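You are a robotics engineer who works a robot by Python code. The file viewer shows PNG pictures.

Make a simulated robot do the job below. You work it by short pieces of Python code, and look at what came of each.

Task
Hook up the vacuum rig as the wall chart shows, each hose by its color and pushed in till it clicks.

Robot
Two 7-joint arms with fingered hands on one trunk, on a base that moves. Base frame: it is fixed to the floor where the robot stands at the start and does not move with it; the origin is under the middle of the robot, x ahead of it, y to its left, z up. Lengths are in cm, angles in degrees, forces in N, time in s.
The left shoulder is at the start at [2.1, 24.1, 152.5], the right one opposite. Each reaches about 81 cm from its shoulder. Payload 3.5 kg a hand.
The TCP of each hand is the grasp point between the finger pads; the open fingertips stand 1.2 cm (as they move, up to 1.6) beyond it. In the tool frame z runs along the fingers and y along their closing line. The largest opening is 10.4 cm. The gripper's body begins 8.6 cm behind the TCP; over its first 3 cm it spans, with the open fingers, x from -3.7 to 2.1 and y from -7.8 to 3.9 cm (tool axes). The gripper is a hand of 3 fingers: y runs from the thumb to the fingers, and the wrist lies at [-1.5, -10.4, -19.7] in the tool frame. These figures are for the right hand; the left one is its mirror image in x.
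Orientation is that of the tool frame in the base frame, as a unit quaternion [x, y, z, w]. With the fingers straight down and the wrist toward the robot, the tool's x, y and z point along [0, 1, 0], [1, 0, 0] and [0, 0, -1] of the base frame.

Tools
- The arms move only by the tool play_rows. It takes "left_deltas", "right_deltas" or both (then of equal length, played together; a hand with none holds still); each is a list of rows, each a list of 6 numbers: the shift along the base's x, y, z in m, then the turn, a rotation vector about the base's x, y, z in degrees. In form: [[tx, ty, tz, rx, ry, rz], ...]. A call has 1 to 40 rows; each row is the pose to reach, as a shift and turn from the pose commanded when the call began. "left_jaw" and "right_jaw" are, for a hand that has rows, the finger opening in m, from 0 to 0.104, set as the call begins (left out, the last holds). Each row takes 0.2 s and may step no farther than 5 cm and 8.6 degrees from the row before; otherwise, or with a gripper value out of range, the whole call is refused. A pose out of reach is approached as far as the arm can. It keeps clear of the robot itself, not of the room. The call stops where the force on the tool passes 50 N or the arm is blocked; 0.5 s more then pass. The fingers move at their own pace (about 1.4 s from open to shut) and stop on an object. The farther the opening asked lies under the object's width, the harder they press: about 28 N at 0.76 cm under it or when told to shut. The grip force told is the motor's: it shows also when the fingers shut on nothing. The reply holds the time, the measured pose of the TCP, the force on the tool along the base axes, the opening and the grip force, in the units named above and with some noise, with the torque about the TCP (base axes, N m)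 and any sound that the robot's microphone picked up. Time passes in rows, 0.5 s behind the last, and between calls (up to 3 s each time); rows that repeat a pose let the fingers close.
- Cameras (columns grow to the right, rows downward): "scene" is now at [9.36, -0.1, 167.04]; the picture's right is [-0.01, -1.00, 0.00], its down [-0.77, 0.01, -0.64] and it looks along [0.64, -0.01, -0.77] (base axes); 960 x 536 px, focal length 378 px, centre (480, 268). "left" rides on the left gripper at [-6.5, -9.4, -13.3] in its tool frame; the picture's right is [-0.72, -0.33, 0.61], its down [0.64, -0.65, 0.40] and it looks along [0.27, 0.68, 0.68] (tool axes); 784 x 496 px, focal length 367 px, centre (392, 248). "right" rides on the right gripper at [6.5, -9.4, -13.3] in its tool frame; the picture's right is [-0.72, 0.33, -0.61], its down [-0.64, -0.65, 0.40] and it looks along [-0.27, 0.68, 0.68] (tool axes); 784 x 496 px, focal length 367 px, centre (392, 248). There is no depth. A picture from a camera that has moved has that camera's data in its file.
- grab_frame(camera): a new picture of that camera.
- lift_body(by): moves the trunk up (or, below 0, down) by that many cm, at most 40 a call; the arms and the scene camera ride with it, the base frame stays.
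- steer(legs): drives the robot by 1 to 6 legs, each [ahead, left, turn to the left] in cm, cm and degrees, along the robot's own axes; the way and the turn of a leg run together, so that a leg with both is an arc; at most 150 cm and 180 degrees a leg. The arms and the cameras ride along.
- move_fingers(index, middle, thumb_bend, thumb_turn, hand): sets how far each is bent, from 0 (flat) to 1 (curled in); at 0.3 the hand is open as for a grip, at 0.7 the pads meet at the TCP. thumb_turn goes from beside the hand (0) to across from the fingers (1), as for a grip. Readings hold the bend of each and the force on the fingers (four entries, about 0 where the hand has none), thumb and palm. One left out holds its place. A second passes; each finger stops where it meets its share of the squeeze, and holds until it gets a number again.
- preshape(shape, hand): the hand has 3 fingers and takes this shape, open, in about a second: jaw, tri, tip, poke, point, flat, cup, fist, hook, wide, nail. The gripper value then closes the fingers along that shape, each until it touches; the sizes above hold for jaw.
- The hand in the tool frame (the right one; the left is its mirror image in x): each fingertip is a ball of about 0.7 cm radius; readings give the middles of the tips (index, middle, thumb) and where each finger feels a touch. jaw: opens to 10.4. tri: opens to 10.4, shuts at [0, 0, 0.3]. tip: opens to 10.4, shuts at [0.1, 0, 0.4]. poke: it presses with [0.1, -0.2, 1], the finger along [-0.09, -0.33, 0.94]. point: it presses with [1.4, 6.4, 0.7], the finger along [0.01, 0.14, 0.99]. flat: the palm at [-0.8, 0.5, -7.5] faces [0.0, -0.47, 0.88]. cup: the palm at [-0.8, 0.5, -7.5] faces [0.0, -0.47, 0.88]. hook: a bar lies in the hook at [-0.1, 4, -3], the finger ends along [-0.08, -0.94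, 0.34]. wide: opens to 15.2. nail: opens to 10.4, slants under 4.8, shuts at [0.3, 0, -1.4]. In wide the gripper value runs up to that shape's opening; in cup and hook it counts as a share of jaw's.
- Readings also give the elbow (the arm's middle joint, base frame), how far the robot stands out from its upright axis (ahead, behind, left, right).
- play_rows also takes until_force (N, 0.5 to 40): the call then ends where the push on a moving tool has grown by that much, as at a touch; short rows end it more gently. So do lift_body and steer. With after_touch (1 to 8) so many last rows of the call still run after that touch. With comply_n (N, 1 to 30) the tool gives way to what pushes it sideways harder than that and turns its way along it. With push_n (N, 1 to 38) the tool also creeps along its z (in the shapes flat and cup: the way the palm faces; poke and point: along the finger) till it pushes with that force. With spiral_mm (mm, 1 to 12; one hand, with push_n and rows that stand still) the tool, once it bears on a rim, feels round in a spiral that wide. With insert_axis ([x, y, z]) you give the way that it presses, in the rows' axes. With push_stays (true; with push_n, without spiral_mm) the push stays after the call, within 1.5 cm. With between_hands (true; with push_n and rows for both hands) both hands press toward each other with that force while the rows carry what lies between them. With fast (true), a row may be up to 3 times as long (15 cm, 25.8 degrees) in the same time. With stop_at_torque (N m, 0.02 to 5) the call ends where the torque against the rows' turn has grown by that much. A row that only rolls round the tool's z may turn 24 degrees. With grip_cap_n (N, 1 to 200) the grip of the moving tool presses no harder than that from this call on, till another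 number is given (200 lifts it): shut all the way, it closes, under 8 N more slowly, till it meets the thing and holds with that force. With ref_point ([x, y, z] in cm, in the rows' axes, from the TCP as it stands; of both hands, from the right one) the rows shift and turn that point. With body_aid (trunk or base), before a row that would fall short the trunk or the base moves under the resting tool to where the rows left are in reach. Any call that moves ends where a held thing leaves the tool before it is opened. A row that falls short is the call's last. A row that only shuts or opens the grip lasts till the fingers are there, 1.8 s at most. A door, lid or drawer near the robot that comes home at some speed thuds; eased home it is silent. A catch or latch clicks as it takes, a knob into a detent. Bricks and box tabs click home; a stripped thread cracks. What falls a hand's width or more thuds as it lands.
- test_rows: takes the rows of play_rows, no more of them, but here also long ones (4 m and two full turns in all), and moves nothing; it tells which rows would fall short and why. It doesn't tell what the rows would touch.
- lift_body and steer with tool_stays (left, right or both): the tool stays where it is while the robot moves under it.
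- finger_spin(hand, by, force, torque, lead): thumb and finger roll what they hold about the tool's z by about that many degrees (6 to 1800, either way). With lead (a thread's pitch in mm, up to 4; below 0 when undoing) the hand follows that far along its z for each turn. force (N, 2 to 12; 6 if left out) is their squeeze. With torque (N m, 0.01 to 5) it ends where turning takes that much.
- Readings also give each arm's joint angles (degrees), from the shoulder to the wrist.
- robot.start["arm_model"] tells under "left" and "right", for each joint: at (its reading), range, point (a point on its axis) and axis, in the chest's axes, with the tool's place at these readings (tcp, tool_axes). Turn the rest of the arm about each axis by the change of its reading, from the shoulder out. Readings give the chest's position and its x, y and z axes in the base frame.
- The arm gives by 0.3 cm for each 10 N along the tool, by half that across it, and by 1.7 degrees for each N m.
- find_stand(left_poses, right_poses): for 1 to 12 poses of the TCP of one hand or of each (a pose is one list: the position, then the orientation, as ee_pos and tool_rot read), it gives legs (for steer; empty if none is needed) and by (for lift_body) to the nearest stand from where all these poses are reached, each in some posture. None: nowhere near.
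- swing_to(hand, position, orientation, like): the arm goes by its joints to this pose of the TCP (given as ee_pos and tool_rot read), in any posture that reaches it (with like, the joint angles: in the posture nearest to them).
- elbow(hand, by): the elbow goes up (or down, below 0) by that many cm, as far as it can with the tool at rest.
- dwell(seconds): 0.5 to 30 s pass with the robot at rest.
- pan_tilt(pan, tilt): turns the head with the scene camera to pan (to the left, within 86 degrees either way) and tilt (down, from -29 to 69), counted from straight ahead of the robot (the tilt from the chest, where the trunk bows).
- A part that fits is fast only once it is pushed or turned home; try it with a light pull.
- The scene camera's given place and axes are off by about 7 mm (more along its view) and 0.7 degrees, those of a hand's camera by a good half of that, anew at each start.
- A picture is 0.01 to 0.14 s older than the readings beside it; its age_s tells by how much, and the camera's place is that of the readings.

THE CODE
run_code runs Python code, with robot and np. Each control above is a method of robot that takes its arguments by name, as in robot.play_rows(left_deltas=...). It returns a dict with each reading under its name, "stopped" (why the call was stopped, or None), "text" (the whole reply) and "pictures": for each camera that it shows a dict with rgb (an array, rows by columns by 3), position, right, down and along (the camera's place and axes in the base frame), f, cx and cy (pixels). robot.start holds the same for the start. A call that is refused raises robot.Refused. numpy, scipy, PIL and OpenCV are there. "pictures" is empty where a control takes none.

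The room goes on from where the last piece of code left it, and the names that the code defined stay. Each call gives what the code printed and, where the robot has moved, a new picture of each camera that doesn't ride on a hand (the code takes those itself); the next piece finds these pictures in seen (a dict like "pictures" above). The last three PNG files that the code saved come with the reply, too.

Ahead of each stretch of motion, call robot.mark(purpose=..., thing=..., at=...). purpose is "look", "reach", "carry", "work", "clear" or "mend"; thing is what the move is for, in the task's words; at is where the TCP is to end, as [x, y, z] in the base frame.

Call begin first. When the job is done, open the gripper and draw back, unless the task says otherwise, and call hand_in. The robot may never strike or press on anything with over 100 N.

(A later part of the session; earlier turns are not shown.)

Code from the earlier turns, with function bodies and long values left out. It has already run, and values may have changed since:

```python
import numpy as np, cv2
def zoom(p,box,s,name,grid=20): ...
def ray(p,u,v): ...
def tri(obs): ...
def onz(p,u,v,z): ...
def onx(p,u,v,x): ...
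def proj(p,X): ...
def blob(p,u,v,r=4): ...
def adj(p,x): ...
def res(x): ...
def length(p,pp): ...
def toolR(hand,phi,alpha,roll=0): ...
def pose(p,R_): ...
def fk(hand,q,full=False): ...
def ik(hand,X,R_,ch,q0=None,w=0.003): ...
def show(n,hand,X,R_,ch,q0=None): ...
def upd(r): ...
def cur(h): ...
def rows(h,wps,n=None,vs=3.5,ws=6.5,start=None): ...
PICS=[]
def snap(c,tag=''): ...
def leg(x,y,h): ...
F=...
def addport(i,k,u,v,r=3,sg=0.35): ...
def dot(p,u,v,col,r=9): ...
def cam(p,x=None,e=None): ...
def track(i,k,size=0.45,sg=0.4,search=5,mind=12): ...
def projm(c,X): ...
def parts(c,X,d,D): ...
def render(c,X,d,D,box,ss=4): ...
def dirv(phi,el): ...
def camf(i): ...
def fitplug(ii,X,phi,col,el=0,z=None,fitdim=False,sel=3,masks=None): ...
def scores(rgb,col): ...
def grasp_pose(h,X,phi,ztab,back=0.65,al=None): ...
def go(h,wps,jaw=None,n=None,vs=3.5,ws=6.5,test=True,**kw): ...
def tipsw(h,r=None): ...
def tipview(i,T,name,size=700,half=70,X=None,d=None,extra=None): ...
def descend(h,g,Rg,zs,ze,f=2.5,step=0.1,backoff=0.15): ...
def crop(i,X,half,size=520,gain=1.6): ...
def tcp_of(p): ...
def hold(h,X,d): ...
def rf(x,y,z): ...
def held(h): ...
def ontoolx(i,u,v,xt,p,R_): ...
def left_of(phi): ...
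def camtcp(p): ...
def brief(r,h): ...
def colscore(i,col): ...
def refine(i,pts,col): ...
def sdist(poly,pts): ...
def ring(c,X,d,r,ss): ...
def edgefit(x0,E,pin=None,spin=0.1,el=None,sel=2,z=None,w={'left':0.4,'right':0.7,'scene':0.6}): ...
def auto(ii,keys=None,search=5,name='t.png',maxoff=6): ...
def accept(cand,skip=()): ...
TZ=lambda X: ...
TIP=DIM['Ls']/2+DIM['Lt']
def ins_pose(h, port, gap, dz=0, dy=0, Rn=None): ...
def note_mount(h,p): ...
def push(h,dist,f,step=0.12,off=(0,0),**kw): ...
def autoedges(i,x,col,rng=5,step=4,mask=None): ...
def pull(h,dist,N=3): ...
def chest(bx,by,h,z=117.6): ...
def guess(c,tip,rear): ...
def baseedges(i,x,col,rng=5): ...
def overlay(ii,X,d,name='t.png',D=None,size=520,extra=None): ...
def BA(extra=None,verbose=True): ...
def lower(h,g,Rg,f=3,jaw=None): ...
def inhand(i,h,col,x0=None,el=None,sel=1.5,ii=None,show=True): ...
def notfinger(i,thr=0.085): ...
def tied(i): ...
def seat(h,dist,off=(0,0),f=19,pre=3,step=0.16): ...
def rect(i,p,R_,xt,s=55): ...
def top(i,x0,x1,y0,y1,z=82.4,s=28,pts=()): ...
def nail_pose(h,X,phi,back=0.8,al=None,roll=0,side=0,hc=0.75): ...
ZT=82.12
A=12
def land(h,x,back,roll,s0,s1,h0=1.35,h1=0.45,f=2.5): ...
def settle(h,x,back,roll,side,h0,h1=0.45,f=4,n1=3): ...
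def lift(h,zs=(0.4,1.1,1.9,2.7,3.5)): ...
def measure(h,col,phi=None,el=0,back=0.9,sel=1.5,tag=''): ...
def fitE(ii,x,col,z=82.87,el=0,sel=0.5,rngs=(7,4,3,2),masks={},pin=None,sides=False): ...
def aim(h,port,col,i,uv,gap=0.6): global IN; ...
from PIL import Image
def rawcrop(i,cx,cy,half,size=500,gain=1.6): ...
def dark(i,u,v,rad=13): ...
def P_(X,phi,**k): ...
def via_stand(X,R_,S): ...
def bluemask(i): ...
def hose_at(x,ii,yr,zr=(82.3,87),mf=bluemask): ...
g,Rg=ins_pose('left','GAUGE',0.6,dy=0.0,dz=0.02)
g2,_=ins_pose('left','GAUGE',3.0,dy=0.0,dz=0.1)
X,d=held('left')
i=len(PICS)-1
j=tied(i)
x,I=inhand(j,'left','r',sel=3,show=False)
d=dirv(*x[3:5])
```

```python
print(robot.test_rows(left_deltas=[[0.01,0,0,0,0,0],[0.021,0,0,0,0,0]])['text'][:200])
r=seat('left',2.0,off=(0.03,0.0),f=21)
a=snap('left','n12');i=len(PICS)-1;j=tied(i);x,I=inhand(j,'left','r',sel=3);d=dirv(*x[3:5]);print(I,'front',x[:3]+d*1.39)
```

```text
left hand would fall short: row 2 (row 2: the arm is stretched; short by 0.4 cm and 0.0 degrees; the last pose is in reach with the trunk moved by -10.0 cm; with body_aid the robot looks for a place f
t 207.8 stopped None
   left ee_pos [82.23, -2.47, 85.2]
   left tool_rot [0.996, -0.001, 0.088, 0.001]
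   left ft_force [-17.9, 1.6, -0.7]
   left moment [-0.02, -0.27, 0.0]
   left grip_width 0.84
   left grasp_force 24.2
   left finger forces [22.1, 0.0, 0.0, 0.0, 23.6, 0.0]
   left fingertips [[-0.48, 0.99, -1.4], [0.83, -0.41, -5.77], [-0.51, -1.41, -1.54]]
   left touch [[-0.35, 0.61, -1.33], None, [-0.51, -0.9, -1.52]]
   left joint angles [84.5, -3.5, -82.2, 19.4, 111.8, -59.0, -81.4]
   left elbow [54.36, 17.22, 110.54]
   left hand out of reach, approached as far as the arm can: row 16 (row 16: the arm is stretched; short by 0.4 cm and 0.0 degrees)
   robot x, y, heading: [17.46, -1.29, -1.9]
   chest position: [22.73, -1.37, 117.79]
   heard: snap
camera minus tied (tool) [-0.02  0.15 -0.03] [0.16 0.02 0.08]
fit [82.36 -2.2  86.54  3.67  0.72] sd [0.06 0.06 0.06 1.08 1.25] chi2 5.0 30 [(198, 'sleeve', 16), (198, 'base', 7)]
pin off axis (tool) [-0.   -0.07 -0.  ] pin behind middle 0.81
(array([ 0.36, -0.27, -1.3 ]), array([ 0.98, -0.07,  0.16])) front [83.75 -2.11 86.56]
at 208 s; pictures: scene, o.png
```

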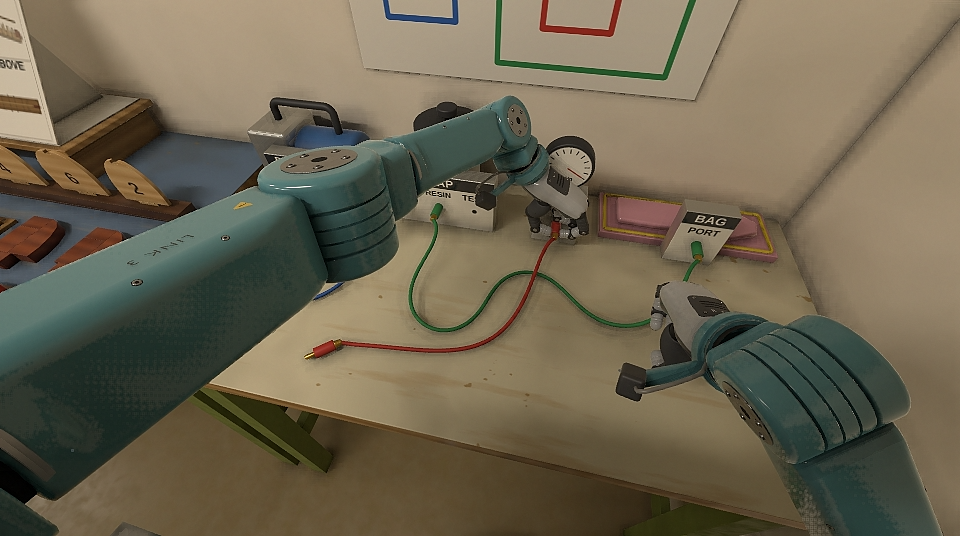

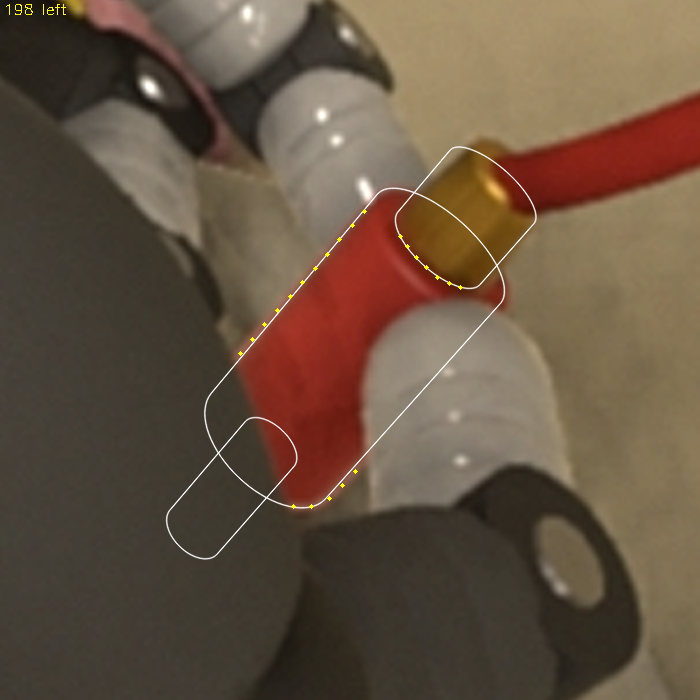

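```python
r=pull('left',0.95,N=4)
s=snap('scene','p0');k=len(PICS)-1;x0=guess(camf(k),(304,358),(342,343));print(k,x0);xl=fitE([k],x0,'r')
overlay([k],xl[:3],dirv(xl[3],0),'o.png',size=600)
```

```text
pull [81.67, -2.18, 85.21] [5.9, -1.6, -1.4] [22.3, 0.1, 0.0, 0.0, 20.1, 0.0] None ['left_mean force: [5.74, -1.94, -0.53]', 'right_mean force: [-0.33, -0.16, -0.07]']
199 [ 54.35  27.31  82.87 128.94   0.  ]
fit [ 54.43  27.52  82.87 132.05  -0.  ] sd [0.06 0.07 0.05 4.55 0.5 ] chi2 0.6 29 [(199, 'sleeve', 17), (199, 'base', 7)]
at 209 s; pictures: scene, o.png
```

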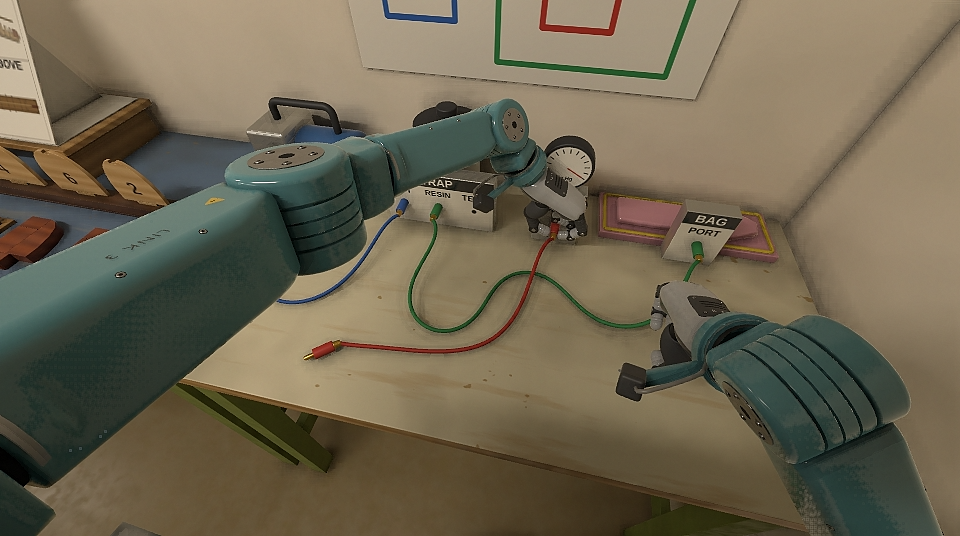

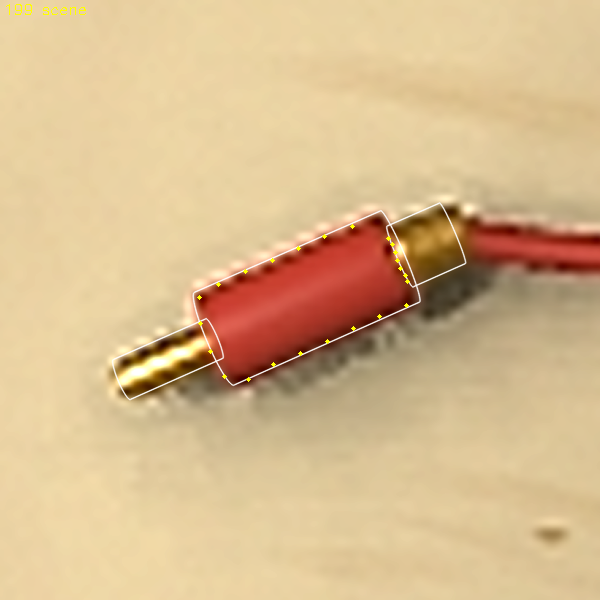

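```python
xl=np.array([54.3,27.35,82.87,130,0]);q0=np.array([85,60,-110,130,30,-90,100.])
for st in [(17.47,-1.3,-1.9,117.8),(17.47,-1.3,-1.9,122),(15,0,0,117.8),(15.5,2,0,117.8)]:
    ch=chest(*st);print(st)
    for hc in (0.5,3.3,6):
        g,Rg=nail_pose('left',xl[:3],xl[3],back=0.85,hc=hc);show('pick %.1f'%hc,'left',g,Rg,ch,q0)
    show('TEST','left',*ins_pose('left','TEST',-2.3),ch,[88,20,-97,45,120,-50,-80])
p,R_=cur('left');g,Rg=nail_pose('left',xl[:3],xl[3],back=0.85,hc=3.3);g1,_=nail_pose('left',xl[:3],xl[3],back=0.85,hc=0.4)
for mids in ([((73,6,90),30),((63,20,89),90)],[((74,4,90),30),((65,19,89),95),((58.5,25.5,86.5),125)]):
    wps=[(p+[-1.4,0.0,2.8],R_)]+[(np.array(m,float),toolR('left',f_,A)) for m,f_ in mids]+[(g,Rg),(g1,Rg)]
    rr=rows('left',wps);print(len(rr),robot.test_rows(left_deltas=rr)['text'][:400])
```

```text
(17.47, -1.3, -1.9, 117.8)
pick 0.5     [  78.   54. -107.  133.   34. -106.  123.] err 0.00 elbow [ 45.  45. 110.] wrist [ 48.  18. 101.]
pick 3.3     [  82.   56. -106.  137.   38. -109.  122.] err 0.00 elbow [ 45.  45. 111.] wrist [ 48.  18. 104.]
pick 6.0     [  85.   57. -104.  140.   42. -111.  122.] err 0.00 elbow [ 45.  46. 112.] wrist [ 48.  18. 106.]
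TEST         [ 87.  21. -93.  41. 125. -58. -86.] err 0.00 elbow [ 54.  30. 111.] wrist [ 81.  23. 105.]
(17.47, -1.3, -1.9, 122)
pick 0.5     [  73.   52. -109.  127.   28. -102.  125.] err 0.00 elbow [ 45.  44. 112.] wrist [ 48.  18. 101.]
pick 3.3     [  76.   54. -108.  131.   32. -105.  124.] err 0.00 elbow [ 45.  45. 113.] wrist [ 48.  18. 104.]
pick 6.0     [  80.   55. -107.  135.   35. -107.  123.] err 0.00 elbow [ 45.  45. 115.] wrist [ 48.  18. 106.]
TEST         [ 82.  17. -92.  30. 126. -59. -94.] err 0.00 elbow [ 54.  27. 113.] wrist [ 81.  23. 105.]
(15, 0, 0, 117.8)
pick 0.5     [  79.   48. -105.  127.   36. -105.  120.] err 0.00 elbow [ 43.  45. 109.] wrist [ 48.  18. 101.]
pick 3.3     [  83.   49. -104.  130.   40. -108.  120.] err 0.00 elbow [ 43.  45. 111.] wrist [ 48.  18. 104.]
pick 6.0     [  86.   50. -102.  133.   44. -110.  119.] err 0.00 elbow [ 43.  45. 112.] wrist [ 48.  18. 106.]
TEST         [ 86.   4. -90.  11. 127. -66. -98.] err 1.06 elbow [ 52.  23. 111.] wrist [ 79.  23. 105.]
(15.5, 2, 0, 117.8)
pick 0.5     [  78.   44. -104.  127.   37. -108.  123.] err 0.00 elbow [ 45.  45. 109.] wrist [ 48.  18. 101.]
pick 3.3     [  82.   45. -103.  130.   41. -111.  122.] err 0.00 elbow [ 45.  45. 110.] wrist [ 48.  18. 104.]
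pick 6.0     [  87.   46. -103.  133.   46. -112.  123.] err 0.00 elbow [ 45.  46. 112.] wrist [ 48.  18. 106.]
TEST         [ 86.   2. -90.  12. 127. -66. -96.] err 0.73 elbow [ 52.  24. 111.] wrist [ 80.  23. 105.]
30 every row is in reach
left fingertips at the last pose, as now bent (base frame): [[55.7, 27.4, 82.4], [54.6, 26.7, 87.2], [53.8, 26.0, 82.7]]
31 every row is in reach
left fingertips at the last pose, as now bent (base frame): [[55.7, 27.4, 82.4], [54.6, 26.7, 87.2], [53.8, 26.0, 82.7]]
at 209 s; pictures: scene
```

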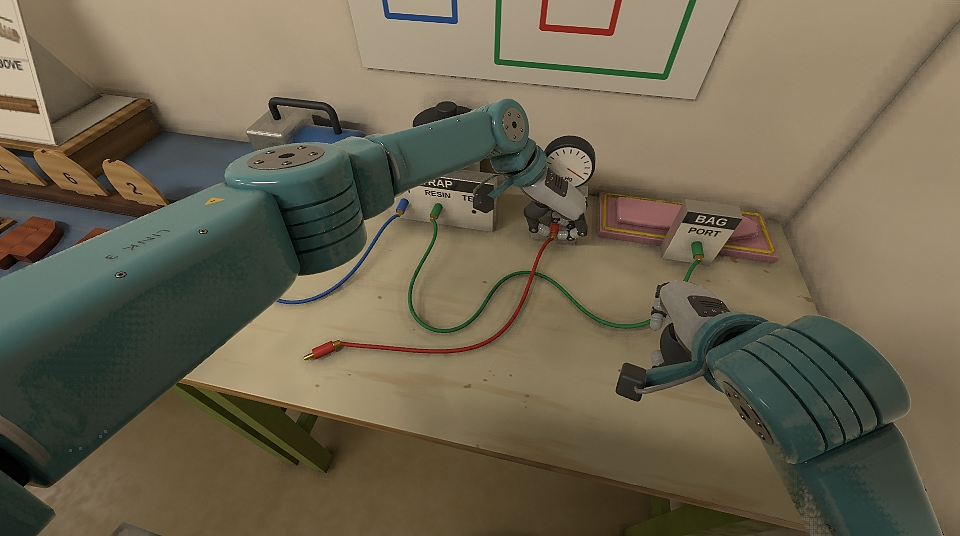

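```python
p,R_=cur('left')
wps=[(p+[-1.4,0.0,2.8],R_),(np.array((73,6,90.)),toolR('left',30,A)),(np.array((63,20,88.5)),toolR('left',90,A)),(g,Rg)]
rr=[[0.002,-0.0005,0,0,0,0]]*3+rows('left',wps)
t=robot.test_rows(left_deltas=rr)['text'];print(len(rr),t[:200]);assert t.startswith('every')
robot.mark(purpose='reach',thing='let go at GAUGE PORT and reach the other plug of the red hose',at=[float(v) for v in g1])
r=upd(robot.play_rows(left_deltas=rr,left_jaw=0.026));brief(r,'left')
a=snap('left','p1');j=tied(len(PICS)-1)
xl=fitE([j],xl,'r',masks={j:notfinger(j)},sides=True,rngs=(10,6,3,2))
overlay([j],xl[:3],dirv(xl[3],0),'o.png',size=700)
print(tipsw('left'),g-cur('left')[0])
```

```text
32 every row is in reach
left fingertips at the last pose, as now bent (base frame): [[55.7, 27.4, 85.3], [54.6, 26.7, 90.1], [53.8, 26.0, 85.6]]
t 216.1 stopped None
   left ee_pos [54.38, 27.15, 84.11]
   left tool_rot [0.423, 0.9, 0.043, -0.093]
   left ft_force [-0.2, -1.1, -0.1]
   left moment [0.01, 0.02, -0.01]
   left grip_width 2.62
   left grasp_force 0.1
   left finger forces [0.1, 0.0, 0.0, 0.0, 0.1, 0.0]
   left fingertips [[-0.18, 2.09, -1.27], [0.9, -0.4, -4.7], [-0.23, -2.09, -1.55]]
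   left joint angles [72.9, 56.5, -96.3, 137.2, 34.4, -111.5, 118.0]
   left elbow [43.37, 45.89, 108.74]
   robot x, y, heading: [17.47, -1.3, -1.9]
   chest position: [22.88, -1.36, 117.86]
camera minus tied (tool) [-0.05 -0.19 -0.04] [-0.03 -0.05 -0.08]
fit [ 54.25  27.38  82.9  131.64   0.01] sd [0.02 0.05 0.05 1.   0.5 ] chi2 5.7 35 [(201, 'sleeve', 23), (201, 'base', 7)]
[[56.27 28.15 85.31]
 [54.13 26.84 88.9 ]
 [53.12 25.4  85.58]] [ 0.14  0.02 -0.02]
at 216 s; pictures: scene, o.png
```

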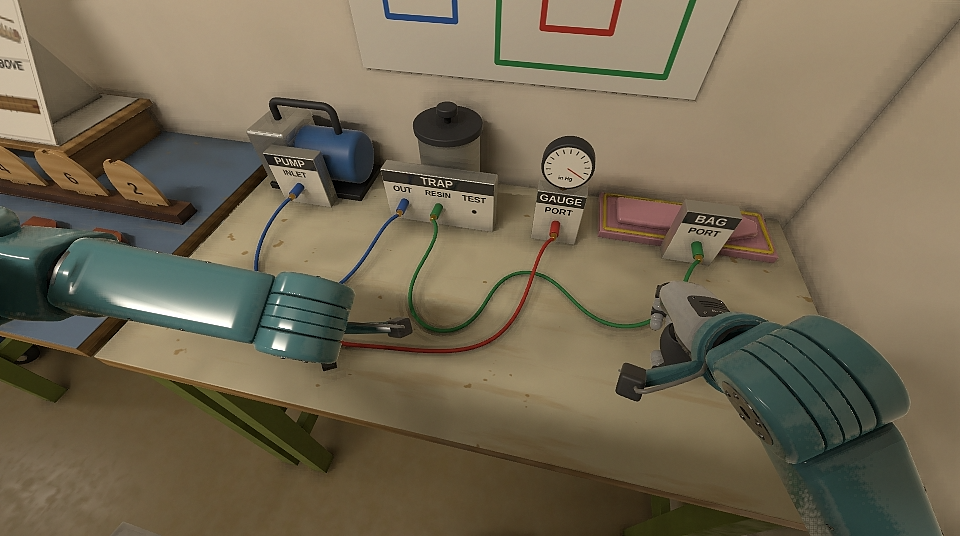

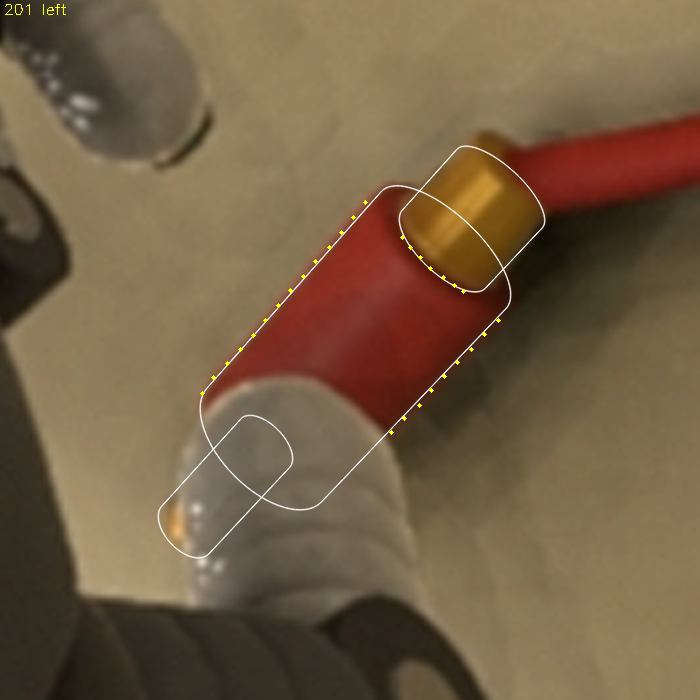

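```python
xl=np.array([54.25,27.38,82.87,131.2,0])
g1,Rg=nail_pose('left',xl[:3],xl[3],back=0.87,hc=0.4);t=robot.test_rows(left_deltas=rows('left',[(g1,Rg)],vs=0.8))['text'];print(t[:200]);assert t.startswith('every')
r=land('left',xl,0.87,0,0,0,h1=0.35)
a=snap('left','p2');j=tied(len(PICS)-1)
x=fitE([j],xl,'r',masks={j:notfinger(j)},sides=True)
overlay([j],x[:3],dirv(x[3],0),'o.png',size=700)
T=tipsw('left');m=(T[0]+T[2])/2;v=x[:3]-m;print('behind',v@dirv(x[3],0),'side',v@dirv(x[3]+90,0),'h',m[2]-ZT)
```

```text
every row is in reach
left fingertips at the last pose, as now bent (base frame): [[56.5, 28.3, 82.4], [54.4, 26.9, 86.0], [53.3, 25.4, 82.6]]
t 219.3 stopped stopped in row 14 (left hand): the force on the tool changed by as much as was asked; the commanded pose now lies on the row's line, as far along as the tool got
   left ee_pos [54.54, 27.09, 81.56]
   left tool_rot [0.41, 0.906, 0.041, -0.093]
   left ft_force [0.4, -0.3, 1.2]
   left moment [0.03, -0.04, 0.0]
   left grip_width 2.68
   left grasp_force 0.2
   left finger forces [1.2, 0.0, 0.0, 0.0, 0.0, 0.0]
   left fingertips [[-0.29, 1.94, -1.37], [0.9, -0.4, -4.7], [-0.23, -2.09, -1.55]]
   left touch [[-0.58, 1.55, -0.64], None, None]
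   left joint angles [71.6, 55.0, -99.1, 133.4, 32.3, -109.1, 120.4]
   left elbow [43.72, 45.19, 107.73]
   robot x, y, heading: [17.47, -1.3, -1.9]
   chest position: [22.84, -1.32, 117.65]
   stopped in row 14 (left hand): the force on the tool changed by as much as was asked; the commanded pose now lies on the row's line, as far along as the tool got
tip heights [0.72 0.92]
camera minus tied (tool) [-0.12  0.01  0.07] [ 0.03 -0.04 -0.04]
fit [ 54.23  27.2   82.93 132.25  -0.09] sd [0.01 0.06 0.05 0.78 0.48] chi2 16.8 40 [(203, 'sleeve', 28), (203, 'base', 7)]
behind 0.839201725893847 side 0.07131556773308105 h 0.817367988103257
at 219 s; pictures: scene, o.png
```

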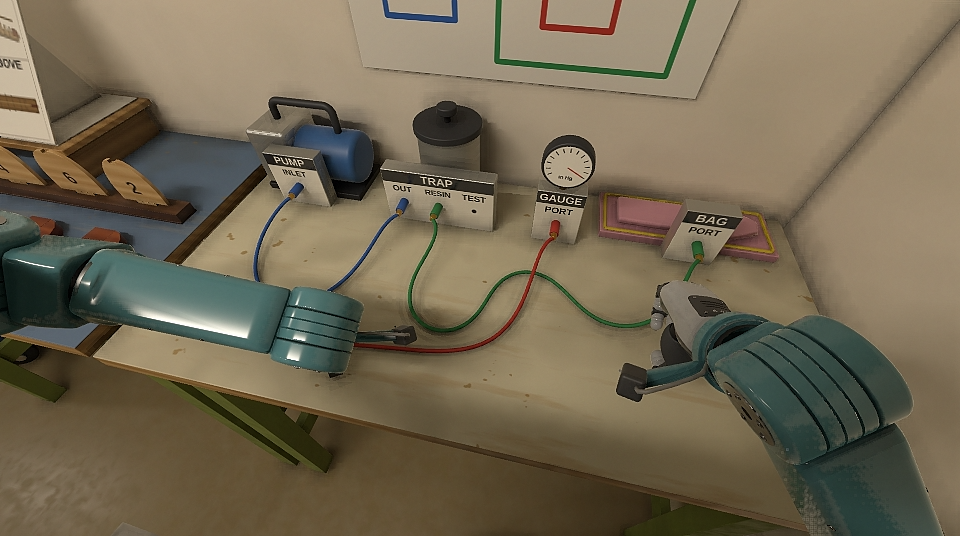

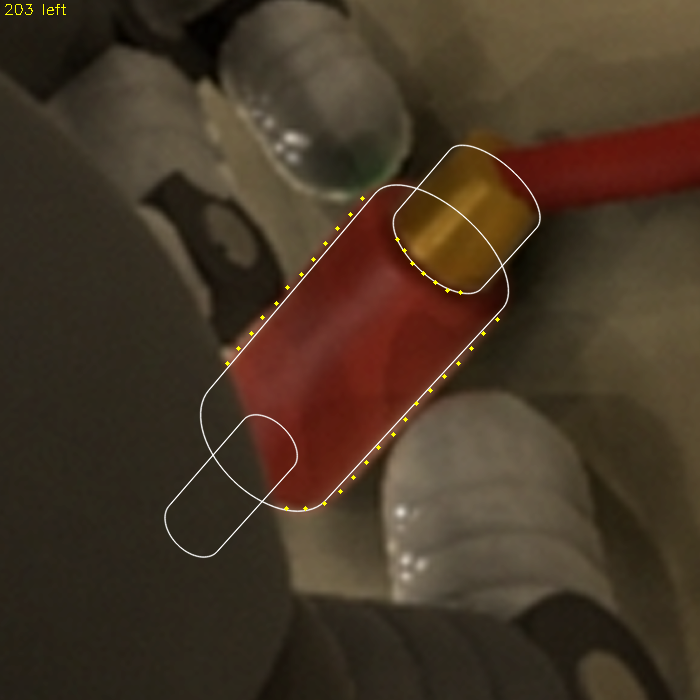

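```python
r=upd(robot.play_rows(left_deltas=[[0,0,0,0,0,0]]*4,left_jaw=0.0,grip_cap_n=5,push_n=2.5,insert_axis=[0,0,-1]));brief(r,'left')
assert r['left_grip_width']>0.8 and r['left_touch'][2] is not None
robot.mark(purpose='carry',thing='other plug of the red hose to TRAP TEST',at=[73.0,12.2,86.3])
r=lift('left',zs=(0.4,1.1,1.9,2.6))
x,IN,j=measure('left','r',phi=131,sel=3)
```

```text
t 221.5 stopped None
   left ee_pos [54.54, 27.07, 81.52]
   left tool_rot [0.411, 0.906, 0.041, -0.093]
   left ft_force [0.9, -0.4, 3.4]
   left moment [0.01, -0.02, -0.02]
   left grip_width 1.17
   left grasp_force 5.1
   left finger forces [6.6, 0.0, 0.0, 0.1, 4.9, 0.0]
   left fingertips [[-0.32, 1.19, -1.42], [0.8, -0.26, -5.75], [-0.33, -1.46, -1.51]]
   left touch [[-0.48, 0.86, -1.22], None, [-0.3, -0.91, -1.55]]
   left joint angles [71.5, 55.0, -99.1, 133.4, 32.2, -109.0, 120.4]
   left elbow [43.72, 45.19, 107.73]
   robot x, y, heading: [17.47, -1.3, -1.9]
   chest position: [22.84, -1.33, 117.66]
t 222.8 stopped None
   left ee_pos [54.59, 27.09, 83.85]
   left tool_rot [0.41, 0.906, 0.044, -0.096]
   left ft_force [-0.5, 0.1, 0.2]
   left moment [0.04, 0.01, -0.03]
   left grip_width 1.26
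   left grasp_force 3.1
   left finger forces [2.6, 0.0, 0.0, 0.1, 2.5, 0.0]
   left fingertips [[-0.32, 1.19, -1.42], [0.97, -0.41, -5.4], [-0.28, -1.48, -1.5]]
   left touch [[-0.32, 0.68, -1.4], None, [-0.2, -0.9, -1.48]]
   left joint angles [73.5, 55.7, -96.5, 136.3, 35.7, -112.4, 119.5]
   left elbow [43.92, 45.16, 108.72]
   robot x, y, heading: [17.47, -1.3, -1.9]
   chest position: [22.87, -1.33, 117.65]
camera minus tied (tool) [ 0.01 -0.11  0.01] [ 0.   -0.04 -0.05]
fit [ 54.26  27.15  85.21 131.44  -0.32] sd [0.02 0.09 0.06 0.87 1.08] chi2 8.2 31 [(205, 'sleeve', 17), (205, 'base', 7)]
pin off axis (tool) [ 0.   -0.1  -0.01] pin behind middle 0.83
in hand (array([ 0.55, -0.21, -1.27]), array([ 0.98, -0.  ,  0.22]))
at 223 s; pictures: scene, o.png
```

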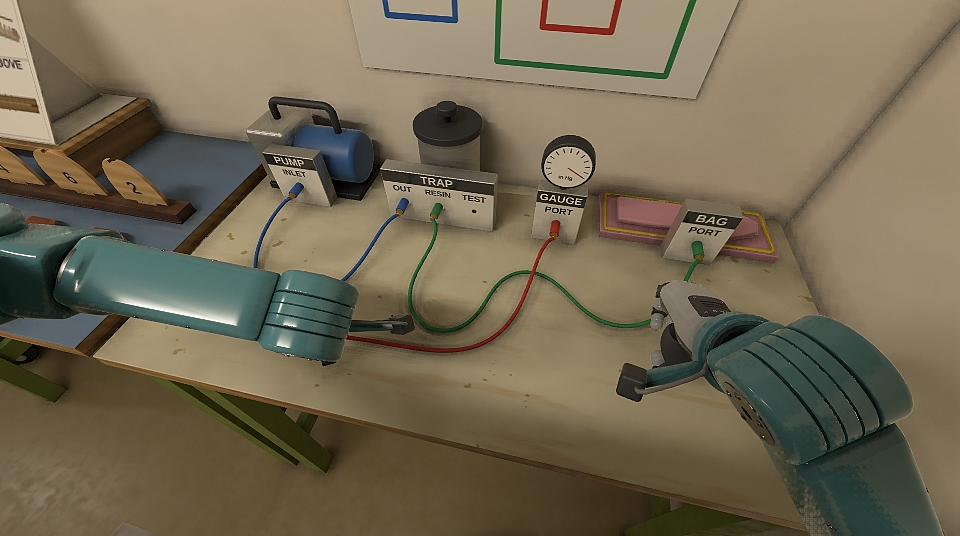

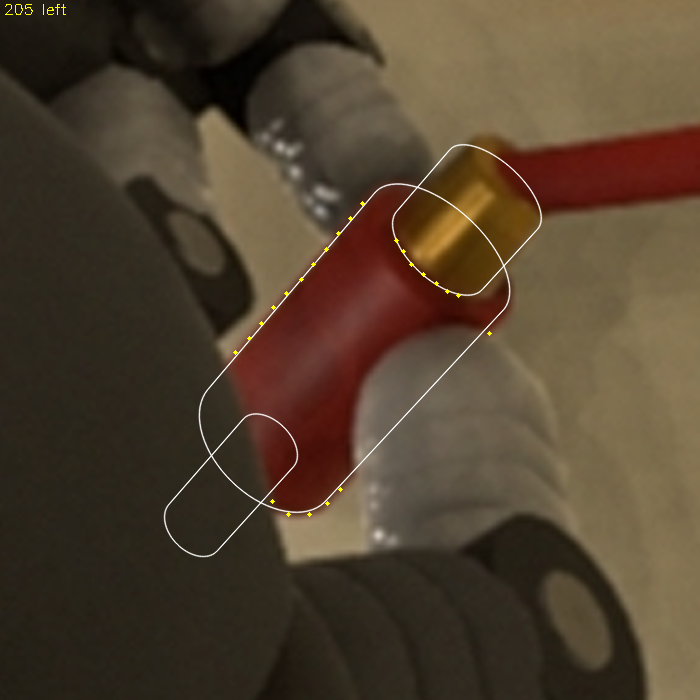

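```python
gs,Rs=ins_pose('left','TEST',7.5,dz=1.0);print(gs)
wps=[(np.array((58,23.5,86.8)),toolR('left',112,A)),(np.array((63.5,18.5,90.5)),toolR('left',70,A)),(np.array((69.5,14,89.5)),toolR('left',25,A)),(gs,Rs)]
r=go('left',wps,jaw=0.0,grip_cap_n=9,vs=3.0)
a=snap('left','p4');i=len(PICS)-1;b=snap('right','p4');s=snap('scene','p4');print(i,proj(camf(i),F['TEST']));Image.fromarray(np.hstack([a['rgb'],b['rgb']])).save('o.png')
```

```text
[73.07 12.1  86.23]
t 228.9 stopped None
   left ee_pos [73.01, 12.31, 86.35]
   left tool_rot [0.994, 0.001, 0.107, -0.001]
   left ft_force [0.2, 0.1, 0.1]
   left moment [0.02, -0.01, 0.04]
   left grip_width 1.16
   left grasp_force 3.9
   left finger forces [4.4, 0.0, 0.0, 0.0, 4.4, 0.0]
   left fingertips [[-0.32, 1.19, -1.42], [0.86, -0.29, -5.51], [-0.28, -1.48, -1.5]]
   left touch [[-0.3, 0.73, -1.4], None, [-0.25, -0.87, -1.57]]
   left joint angles [88.2, 43.4, -96.2, 87.0, 107.4, -43.4, -60.0]
   left elbow [49.58, 40.42, 112.71]
   robot x, y, heading: [17.47, -1.3, -1.9]
   chest position: [22.84, -1.4, 117.79]
206 [298.06 443.7 ]
at 229 s; pictures: scene, o.png
```

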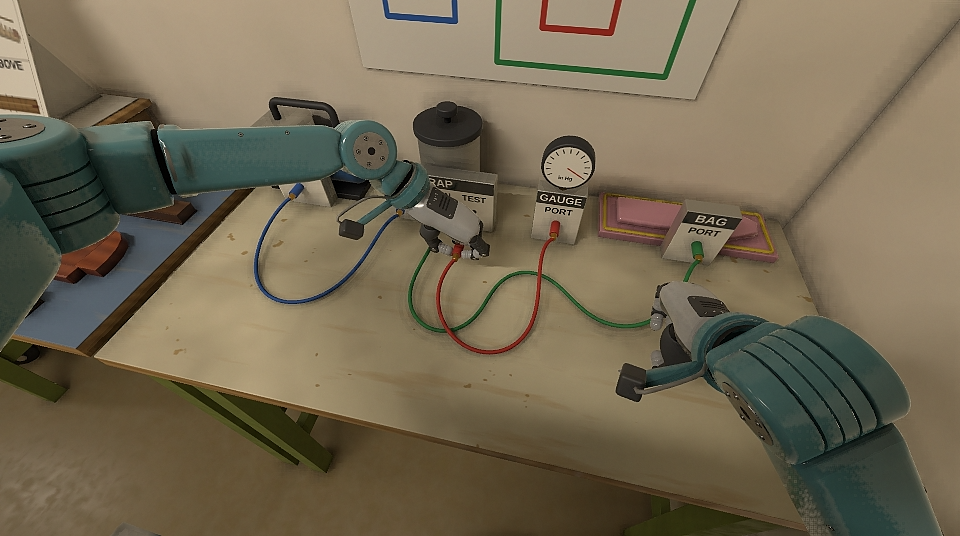

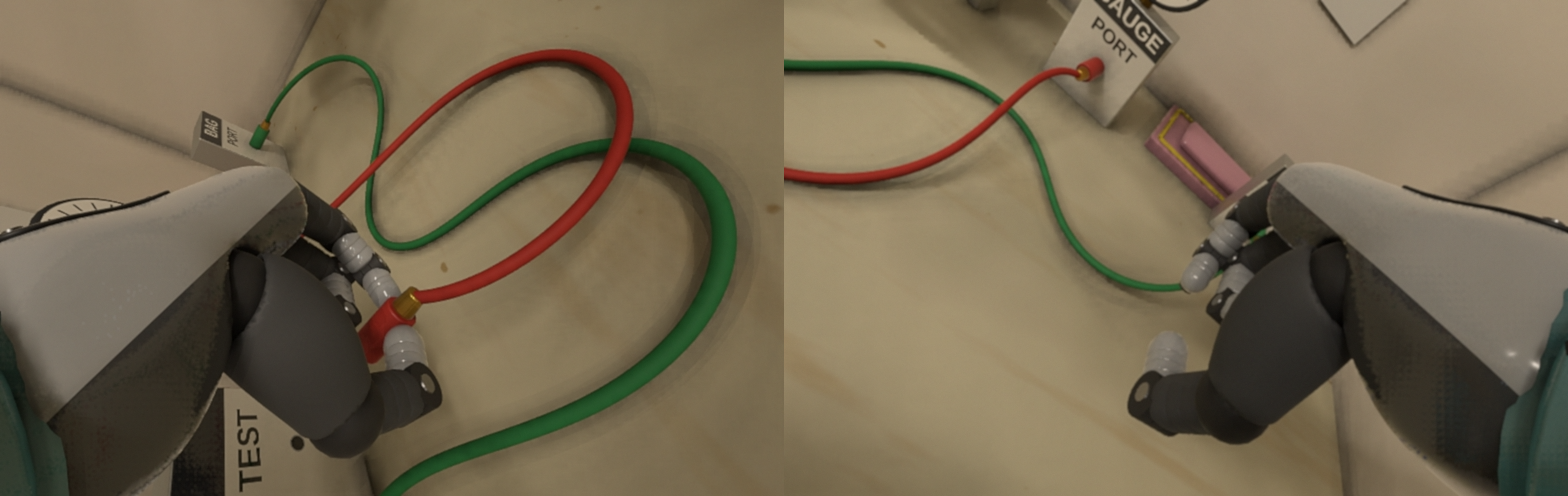

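```python
uv=dark(206,297,443);print(uv)
j=tied(206);x,I=inhand(j,'left','r',sel=3);print(x,I)
print('port seen',onx(camf(j),*uv,F['TEST'][0]),onx(camf(206),*uv,F['TEST'][0]),F['TEST'])
g,Rg=ins_pose('left','TEST',-2.7);print(robot.test_rows(left_deltas=rows('left',[(g,Rg)]))['text'][:300])
```

```text
(np.float64(299.50857936565956), np.float64(439.6507785656846))
camera minus tied (tool) [-0.16  0.11 -0.06] [-0.11 -0.15  0.09]
fit [73.23 12.53 87.73  0.86  1.89] sd [0.07 0.06 0.06 1.01 1.25] chi2 6.0 32 [(209, 'sleeve', 18), (209, 'base', 7)]
pin off axis (tool) [-0.01 -0.14  0.03] pin behind middle 0.81
[73.23 12.53 87.73  0.86  1.89] (array([ 0.51, -0.22, -1.31]), array([ 0.98, -0.01,  0.18]))
port seen [83.57 12.3  86.43] [83.57 12.14 86.47] [83.57 12.36 86.59]
every row is in reach
left fingertips at the last pose, as now bent (base frame): [[82.7, 10.8, 86.5], [83.0, 12.3, 90.7], [82.8, 13.5, 86.6]]
at 229 s; pictures: scene, o.png
```

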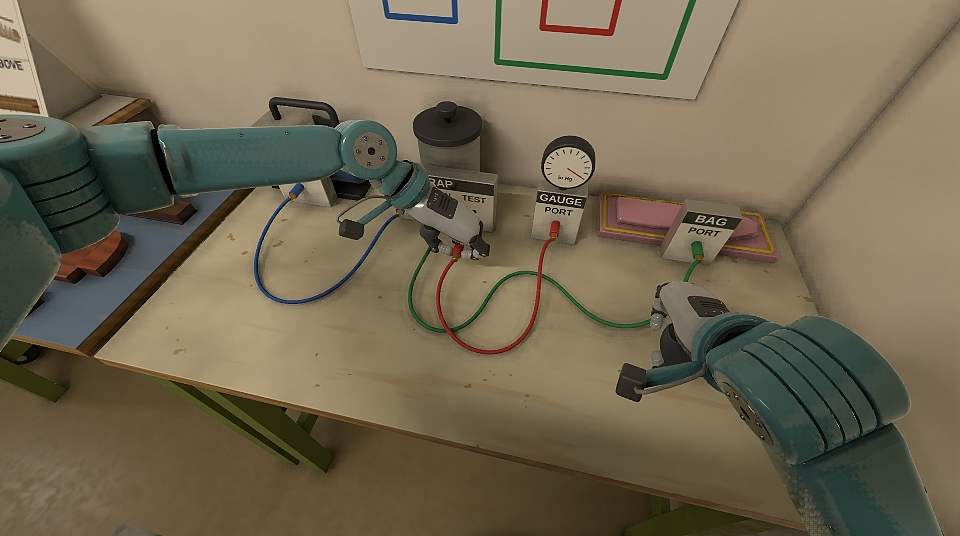

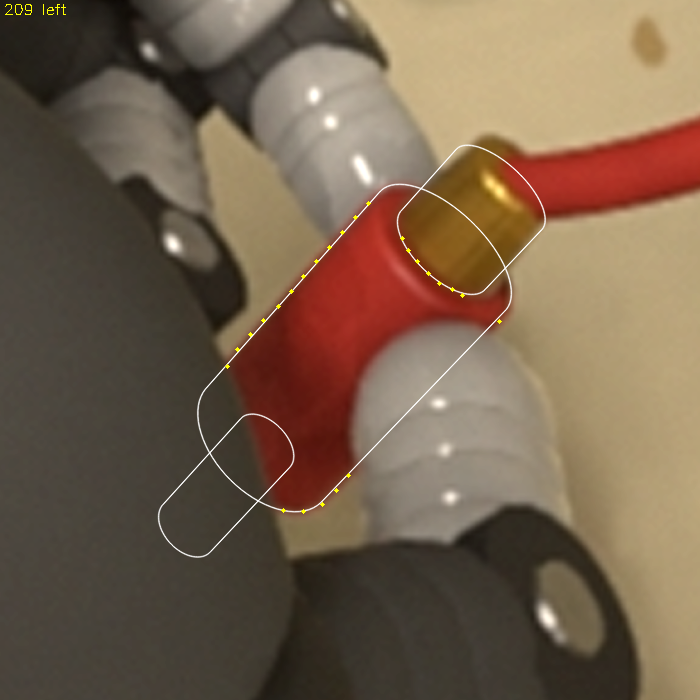

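```python
gr=PICS[206]['rgb'].astype(float).mean(2);yy,xx=np.mgrid[:gr.shape[0],:gr.shape[1]];u,v=297.0,443.0
for _ in range(3):
    m=((xx-u)**2+(yy-v)**2<9.0**2);bg=np.median(gr[((xx-u)**2+(yy-v)**2<11**2)&~m]);lo=np.percentile(gr[m],10);w=np.clip((bg-gr)/(bg-lo),0,1)*m;w[w<0.3]=0;u,v=(w*xx).sum()/w.sum(),(w*yy).sum()/w.sum()
sp=onx(camf(j),u,v,F['TEST'][0]);print(u,v,sp,onx(camf(206),u,v,F['TEST'][0]))
off=0.6*(sp-F['TEST']);assert np.abs(off).max()<0.15
IN=(np.array([0.53,-0.21,-1.28]),np.array([0.981,-0.005,0.193]))
g,Rg=ins_pose('left','TEST',0.6,dy=off[1],dz=off[2]);g2,_=ins_pose('left','TEST',3.0,dy=off[1],dz=off[2]+0.1);print(g)
robot.mark(purpose='carry',thing='other plug of the red hose to TRAP TEST',at=[float(v) for v in g])
r=go('left',[(g2,Rg),(g,Rg)],vs=1.6,until_force=4)
a=snap('left','p5');i=len(PICS)-1;s=snap('scene','p5');j=tied(i);x,I=inhand(j,'left','r',sel=3,show=False);d=dirv(*x[3:5]);print(I,'tip',x[:3]+d*TIP)
X,d=held('left');print('held tip',X+d/np.linalg.norm(d)*TIP,'cmd-cur',g-cur('left')[0])
overlay([j,i+1],x[:3],dirv(*x[3:5]),'o.png',size=700,extra=[np.array(F['TEST'])])
```

```text
297.13468529367583 442.64130989935404 [83.57 12.46 86.61] [83.57 12.3  86.64]
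[79.96 12.19 85.25]
t 232.1 stopped None
   left ee_pos [79.81, 12.13, 85.17]
   left tool_rot [0.995, -0.001, 0.098, 0.0]
   left ft_force [-0.7, -0.5, -0.5]
   left moment [0.01, 0.0, -0.03]
   left grip_width 1.16
   left grasp_force 4.3
   left finger forces [4.4, 0.1, 0.0, 0.0, 4.4, 0.0]
   left fingertips [[-0.32, 1.19, -1.42], [0.86, -0.29, -5.51], [-0.28, -1.48, -1.5]]
   left touch [[-0.31, 0.67, -1.37], None, [-0.21, -0.91, -1.52]]
   left joint angles [84.5, 29.9, -89.0, 58.8, 115.0, -53.5, -76.3]
   left elbow [52.66, 34.2, 110.81]
   robot x, y, heading: [17.47, -1.3, -1.9]
   chest position: [22.85, -1.41, 117.79]
camera minus tied (tool) [-0.02  0.22  0.07] [-0.06 -0.07  0.04]
fit [80.06 12.35 86.55  0.65  0.75] sd [0.07 0.06 0.06 0.97 1.25] chi2 4.2 30 [(212, 'sleeve', 16), (212, 'base', 7)]
pin off axis (tool) [-0.   -0.09  0.  ] pin behind middle 0.79
(array([ 0.52, -0.22, -1.3 ]), array([ 0.98, -0.01,  0.18])) tip [82.8  12.38 86.58]
held tip [82.82 12.35 86.53] cmd-cur [0.15 0.06 0.08]
at 232 s; pictures: scene, o.png
```

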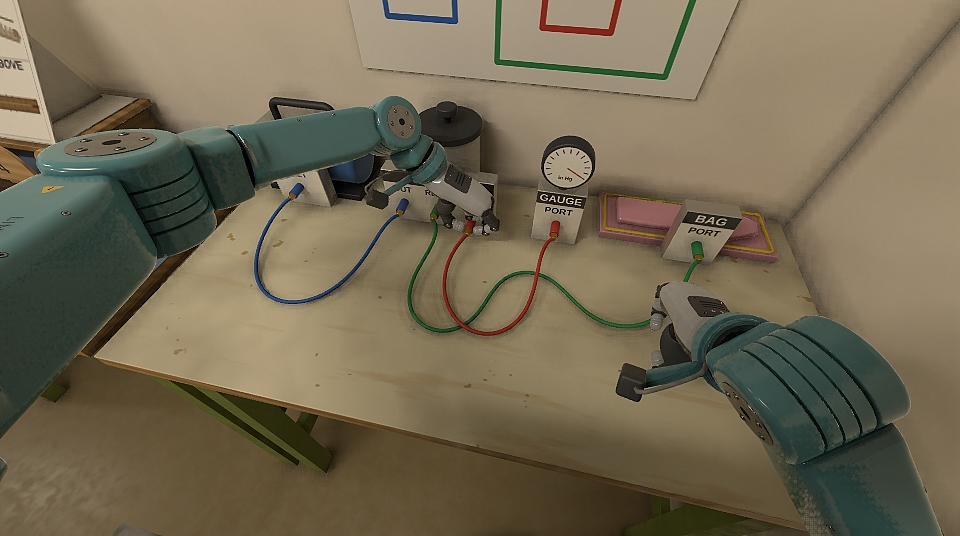

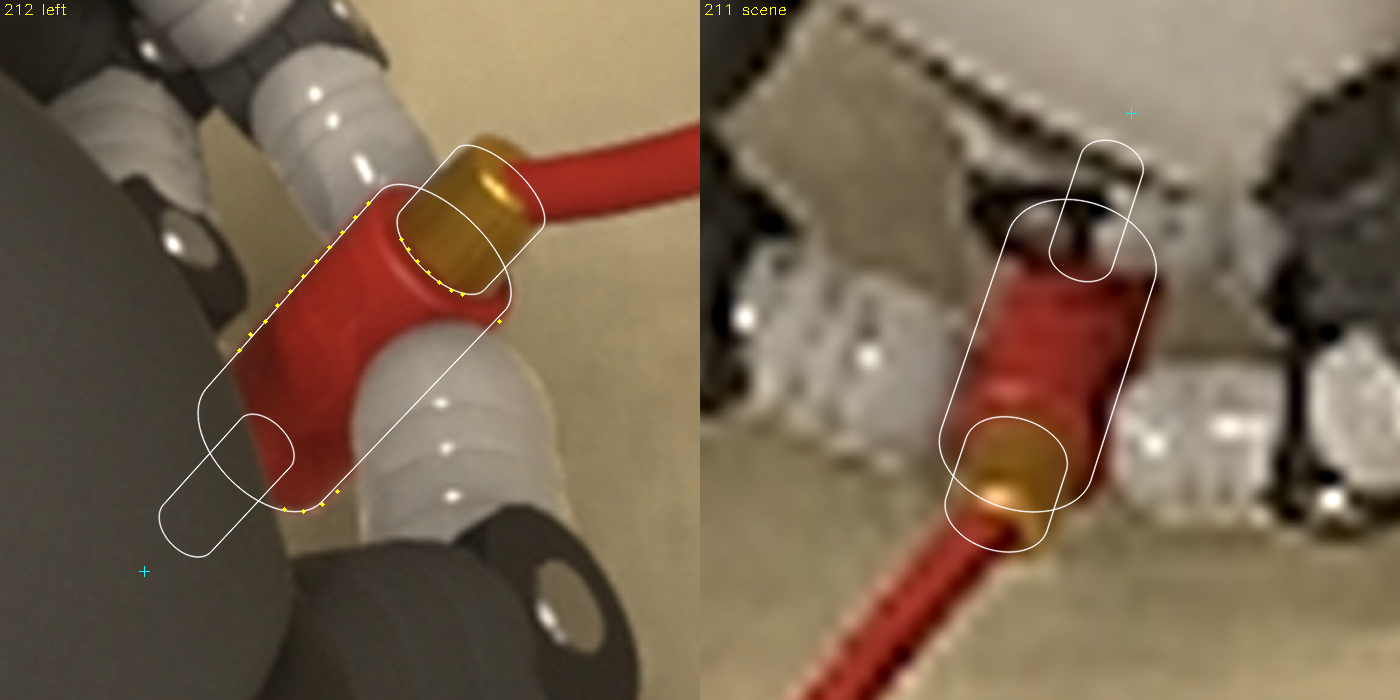

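```python
robot.mark(purpose='work',thing='push red plug into TRAP TEST',at=[82.1,12.25,85.2])
r=push('left',2.0,3.0,step=0.15,off=(0.11,0.0))
a=snap('left','p6');i=len(PICS)-1;j=tied(i);x,I=inhand(j,'left','r',sel=3);d=dirv(*x[3:5]);print(I,'tip',x[:3]+d*TIP)
print(robot.test_rows(left_deltas=[[0.01,0,0,0,0,0],[0.02,0,0,0,0,0]])['text'][:200])
```

```text
t 234.7 stopped stopped in row 10 (left hand): the force on the tool changed by as much as was asked; the commanded pose now lies on the row's line, as far along as the tool got
   left ee_pos [81.08, 12.14, 85.09]
   left tool_rot [0.995, -0.001, 0.099, -0.001]
   left ft_force [-0.6, -0.1, -0.6]
   left moment [0.04, -0.02, 0.01]
   left grip_width 1.1
   left grasp_force 6.6
   left finger forces [6.2, 0.1, 0.0, 0.0, 6.1, 0.0]
   left fingertips [[-0.46, 1.11, -1.5], [0.88, -0.31, -5.82], [-0.32, -1.49, -1.45]]
   left touch [[-0.32, 0.6, -1.39], None, [-0.32, -0.92, -1.39]]
   left joint angles [84.2, 27.1, -87.6, 52.6, 115.8, -55.6, -79.5]
   left elbow [53.31, 32.97, 110.3]
   robot x, y, heading: [17.48, -1.3, -1.9]
   chest position: [22.84, -1.42, 117.79]
   stopped in row 10 (left hand): the force on the tool changed by as much as was asked; the commanded pose now lies on the row's line, as far along as the tool got
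camera minus tied (tool) [-0.05 -0.05  0.05] [-0.05 -0.09  0.07]
fit [81.29 12.38 86.44 -0.14  1.23] sd [0.07 0.06 0.06 1.   1.26] chi2 6.1 32 [(214, 'sleeve', 18), (214, 'base', 7)]
pin off axis (tool) [ 0.01 -0.09 -0.03] pin behind middle 0.79
(array([ 0.47, -0.25, -1.28]), array([0.98, 0.  , 0.18])) tip [84.03 12.38 86.5 ]
every row is in reach
left fingertips at the last pose, as now bent (base frame): [[82.4, 11.1, 86.6], [82.8, 12.5, 91.1], [82.5, 13.7, 86.6]]
at 235 s; pictures: scene, o.png
```

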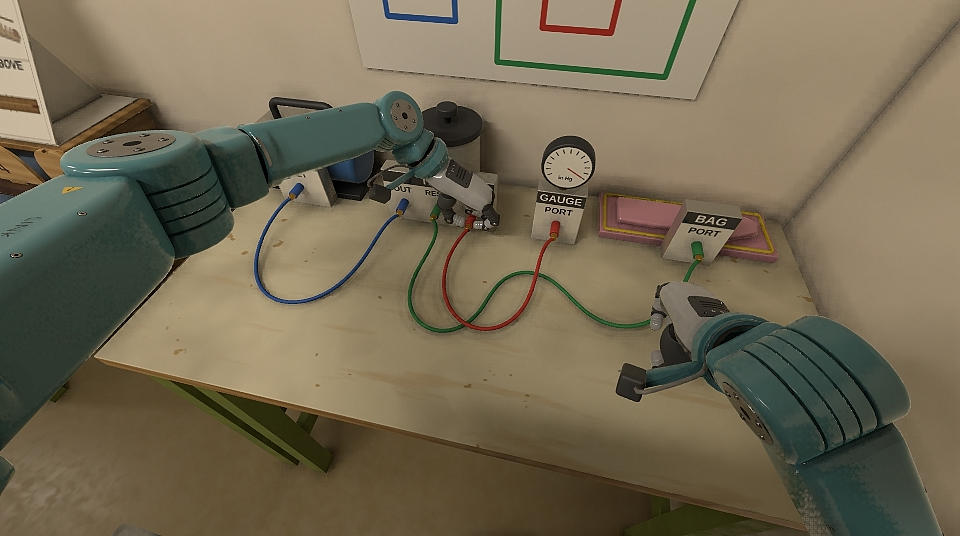

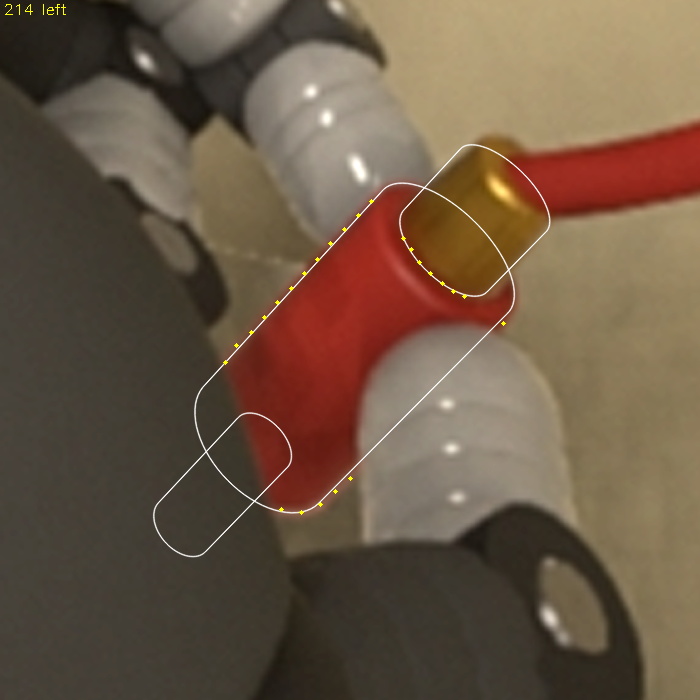

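```python
r=seat('left',1.9,off=(0.03,0.02),f=21)
a=snap('left','p7');i=len(PICS)-1;j=tied(i);x,I=inhand(j,'left','r',sel=3);d=dirv(*x[3:5]);print(I,'front',x[:3]+d*1.39)
```

```text
t 238.3 stopped None
   left ee_pos [82.39, 12.03, 85.18]
   left tool_rot [0.995, -0.003, 0.096, -0.001]
   left ft_force [-19.4, -0.4, 0.7]
   left moment [0.01, -0.28, -0.02]
   left grip_width 0.91
   left grasp_force 24.5
   left finger forces [24.1, 0.8, 0.0, 0.0, 24.0, 0.0]
   left fingertips [[-0.43, 0.98, -1.43], [0.88, -0.19, -5.93], [-0.52, -1.36, -1.5]]
   left touch [[-0.28, 0.55, -1.27], [1.88, 2.38, -2.85], [-0.47, -0.89, -1.48]]
   left joint angles [84.0, 21.9, -85.6, 41.9, 117.1, -59.7, -84.8]
   left elbow [54.13, 29.93, 110.4]
   robot x, y, heading: [17.46, -1.29, -1.9]
   chest position: [22.57, -1.34, 117.7]
   heard: snap
camera minus tied (tool) [-0.    0.05  0.06] [-0.02  0.08 -0.1 ]
fit [82.49 12.13 86.4   3.91  3.39] sd [0.07 0.06 0.07 1.08 1.32] chi2 110.7 29 [(216, 'sleeve', 15), (216, 'base', 7)]
pin off axis (tool) [-0.15 -0.77  0.67] pin behind middle 0.10
(array([ 0.33, -0.1 , -1.18]), array([ 0.99, -0.07,  0.13])) front [83.87 12.22 86.48]
at 238 s; pictures: scene, o.png
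```

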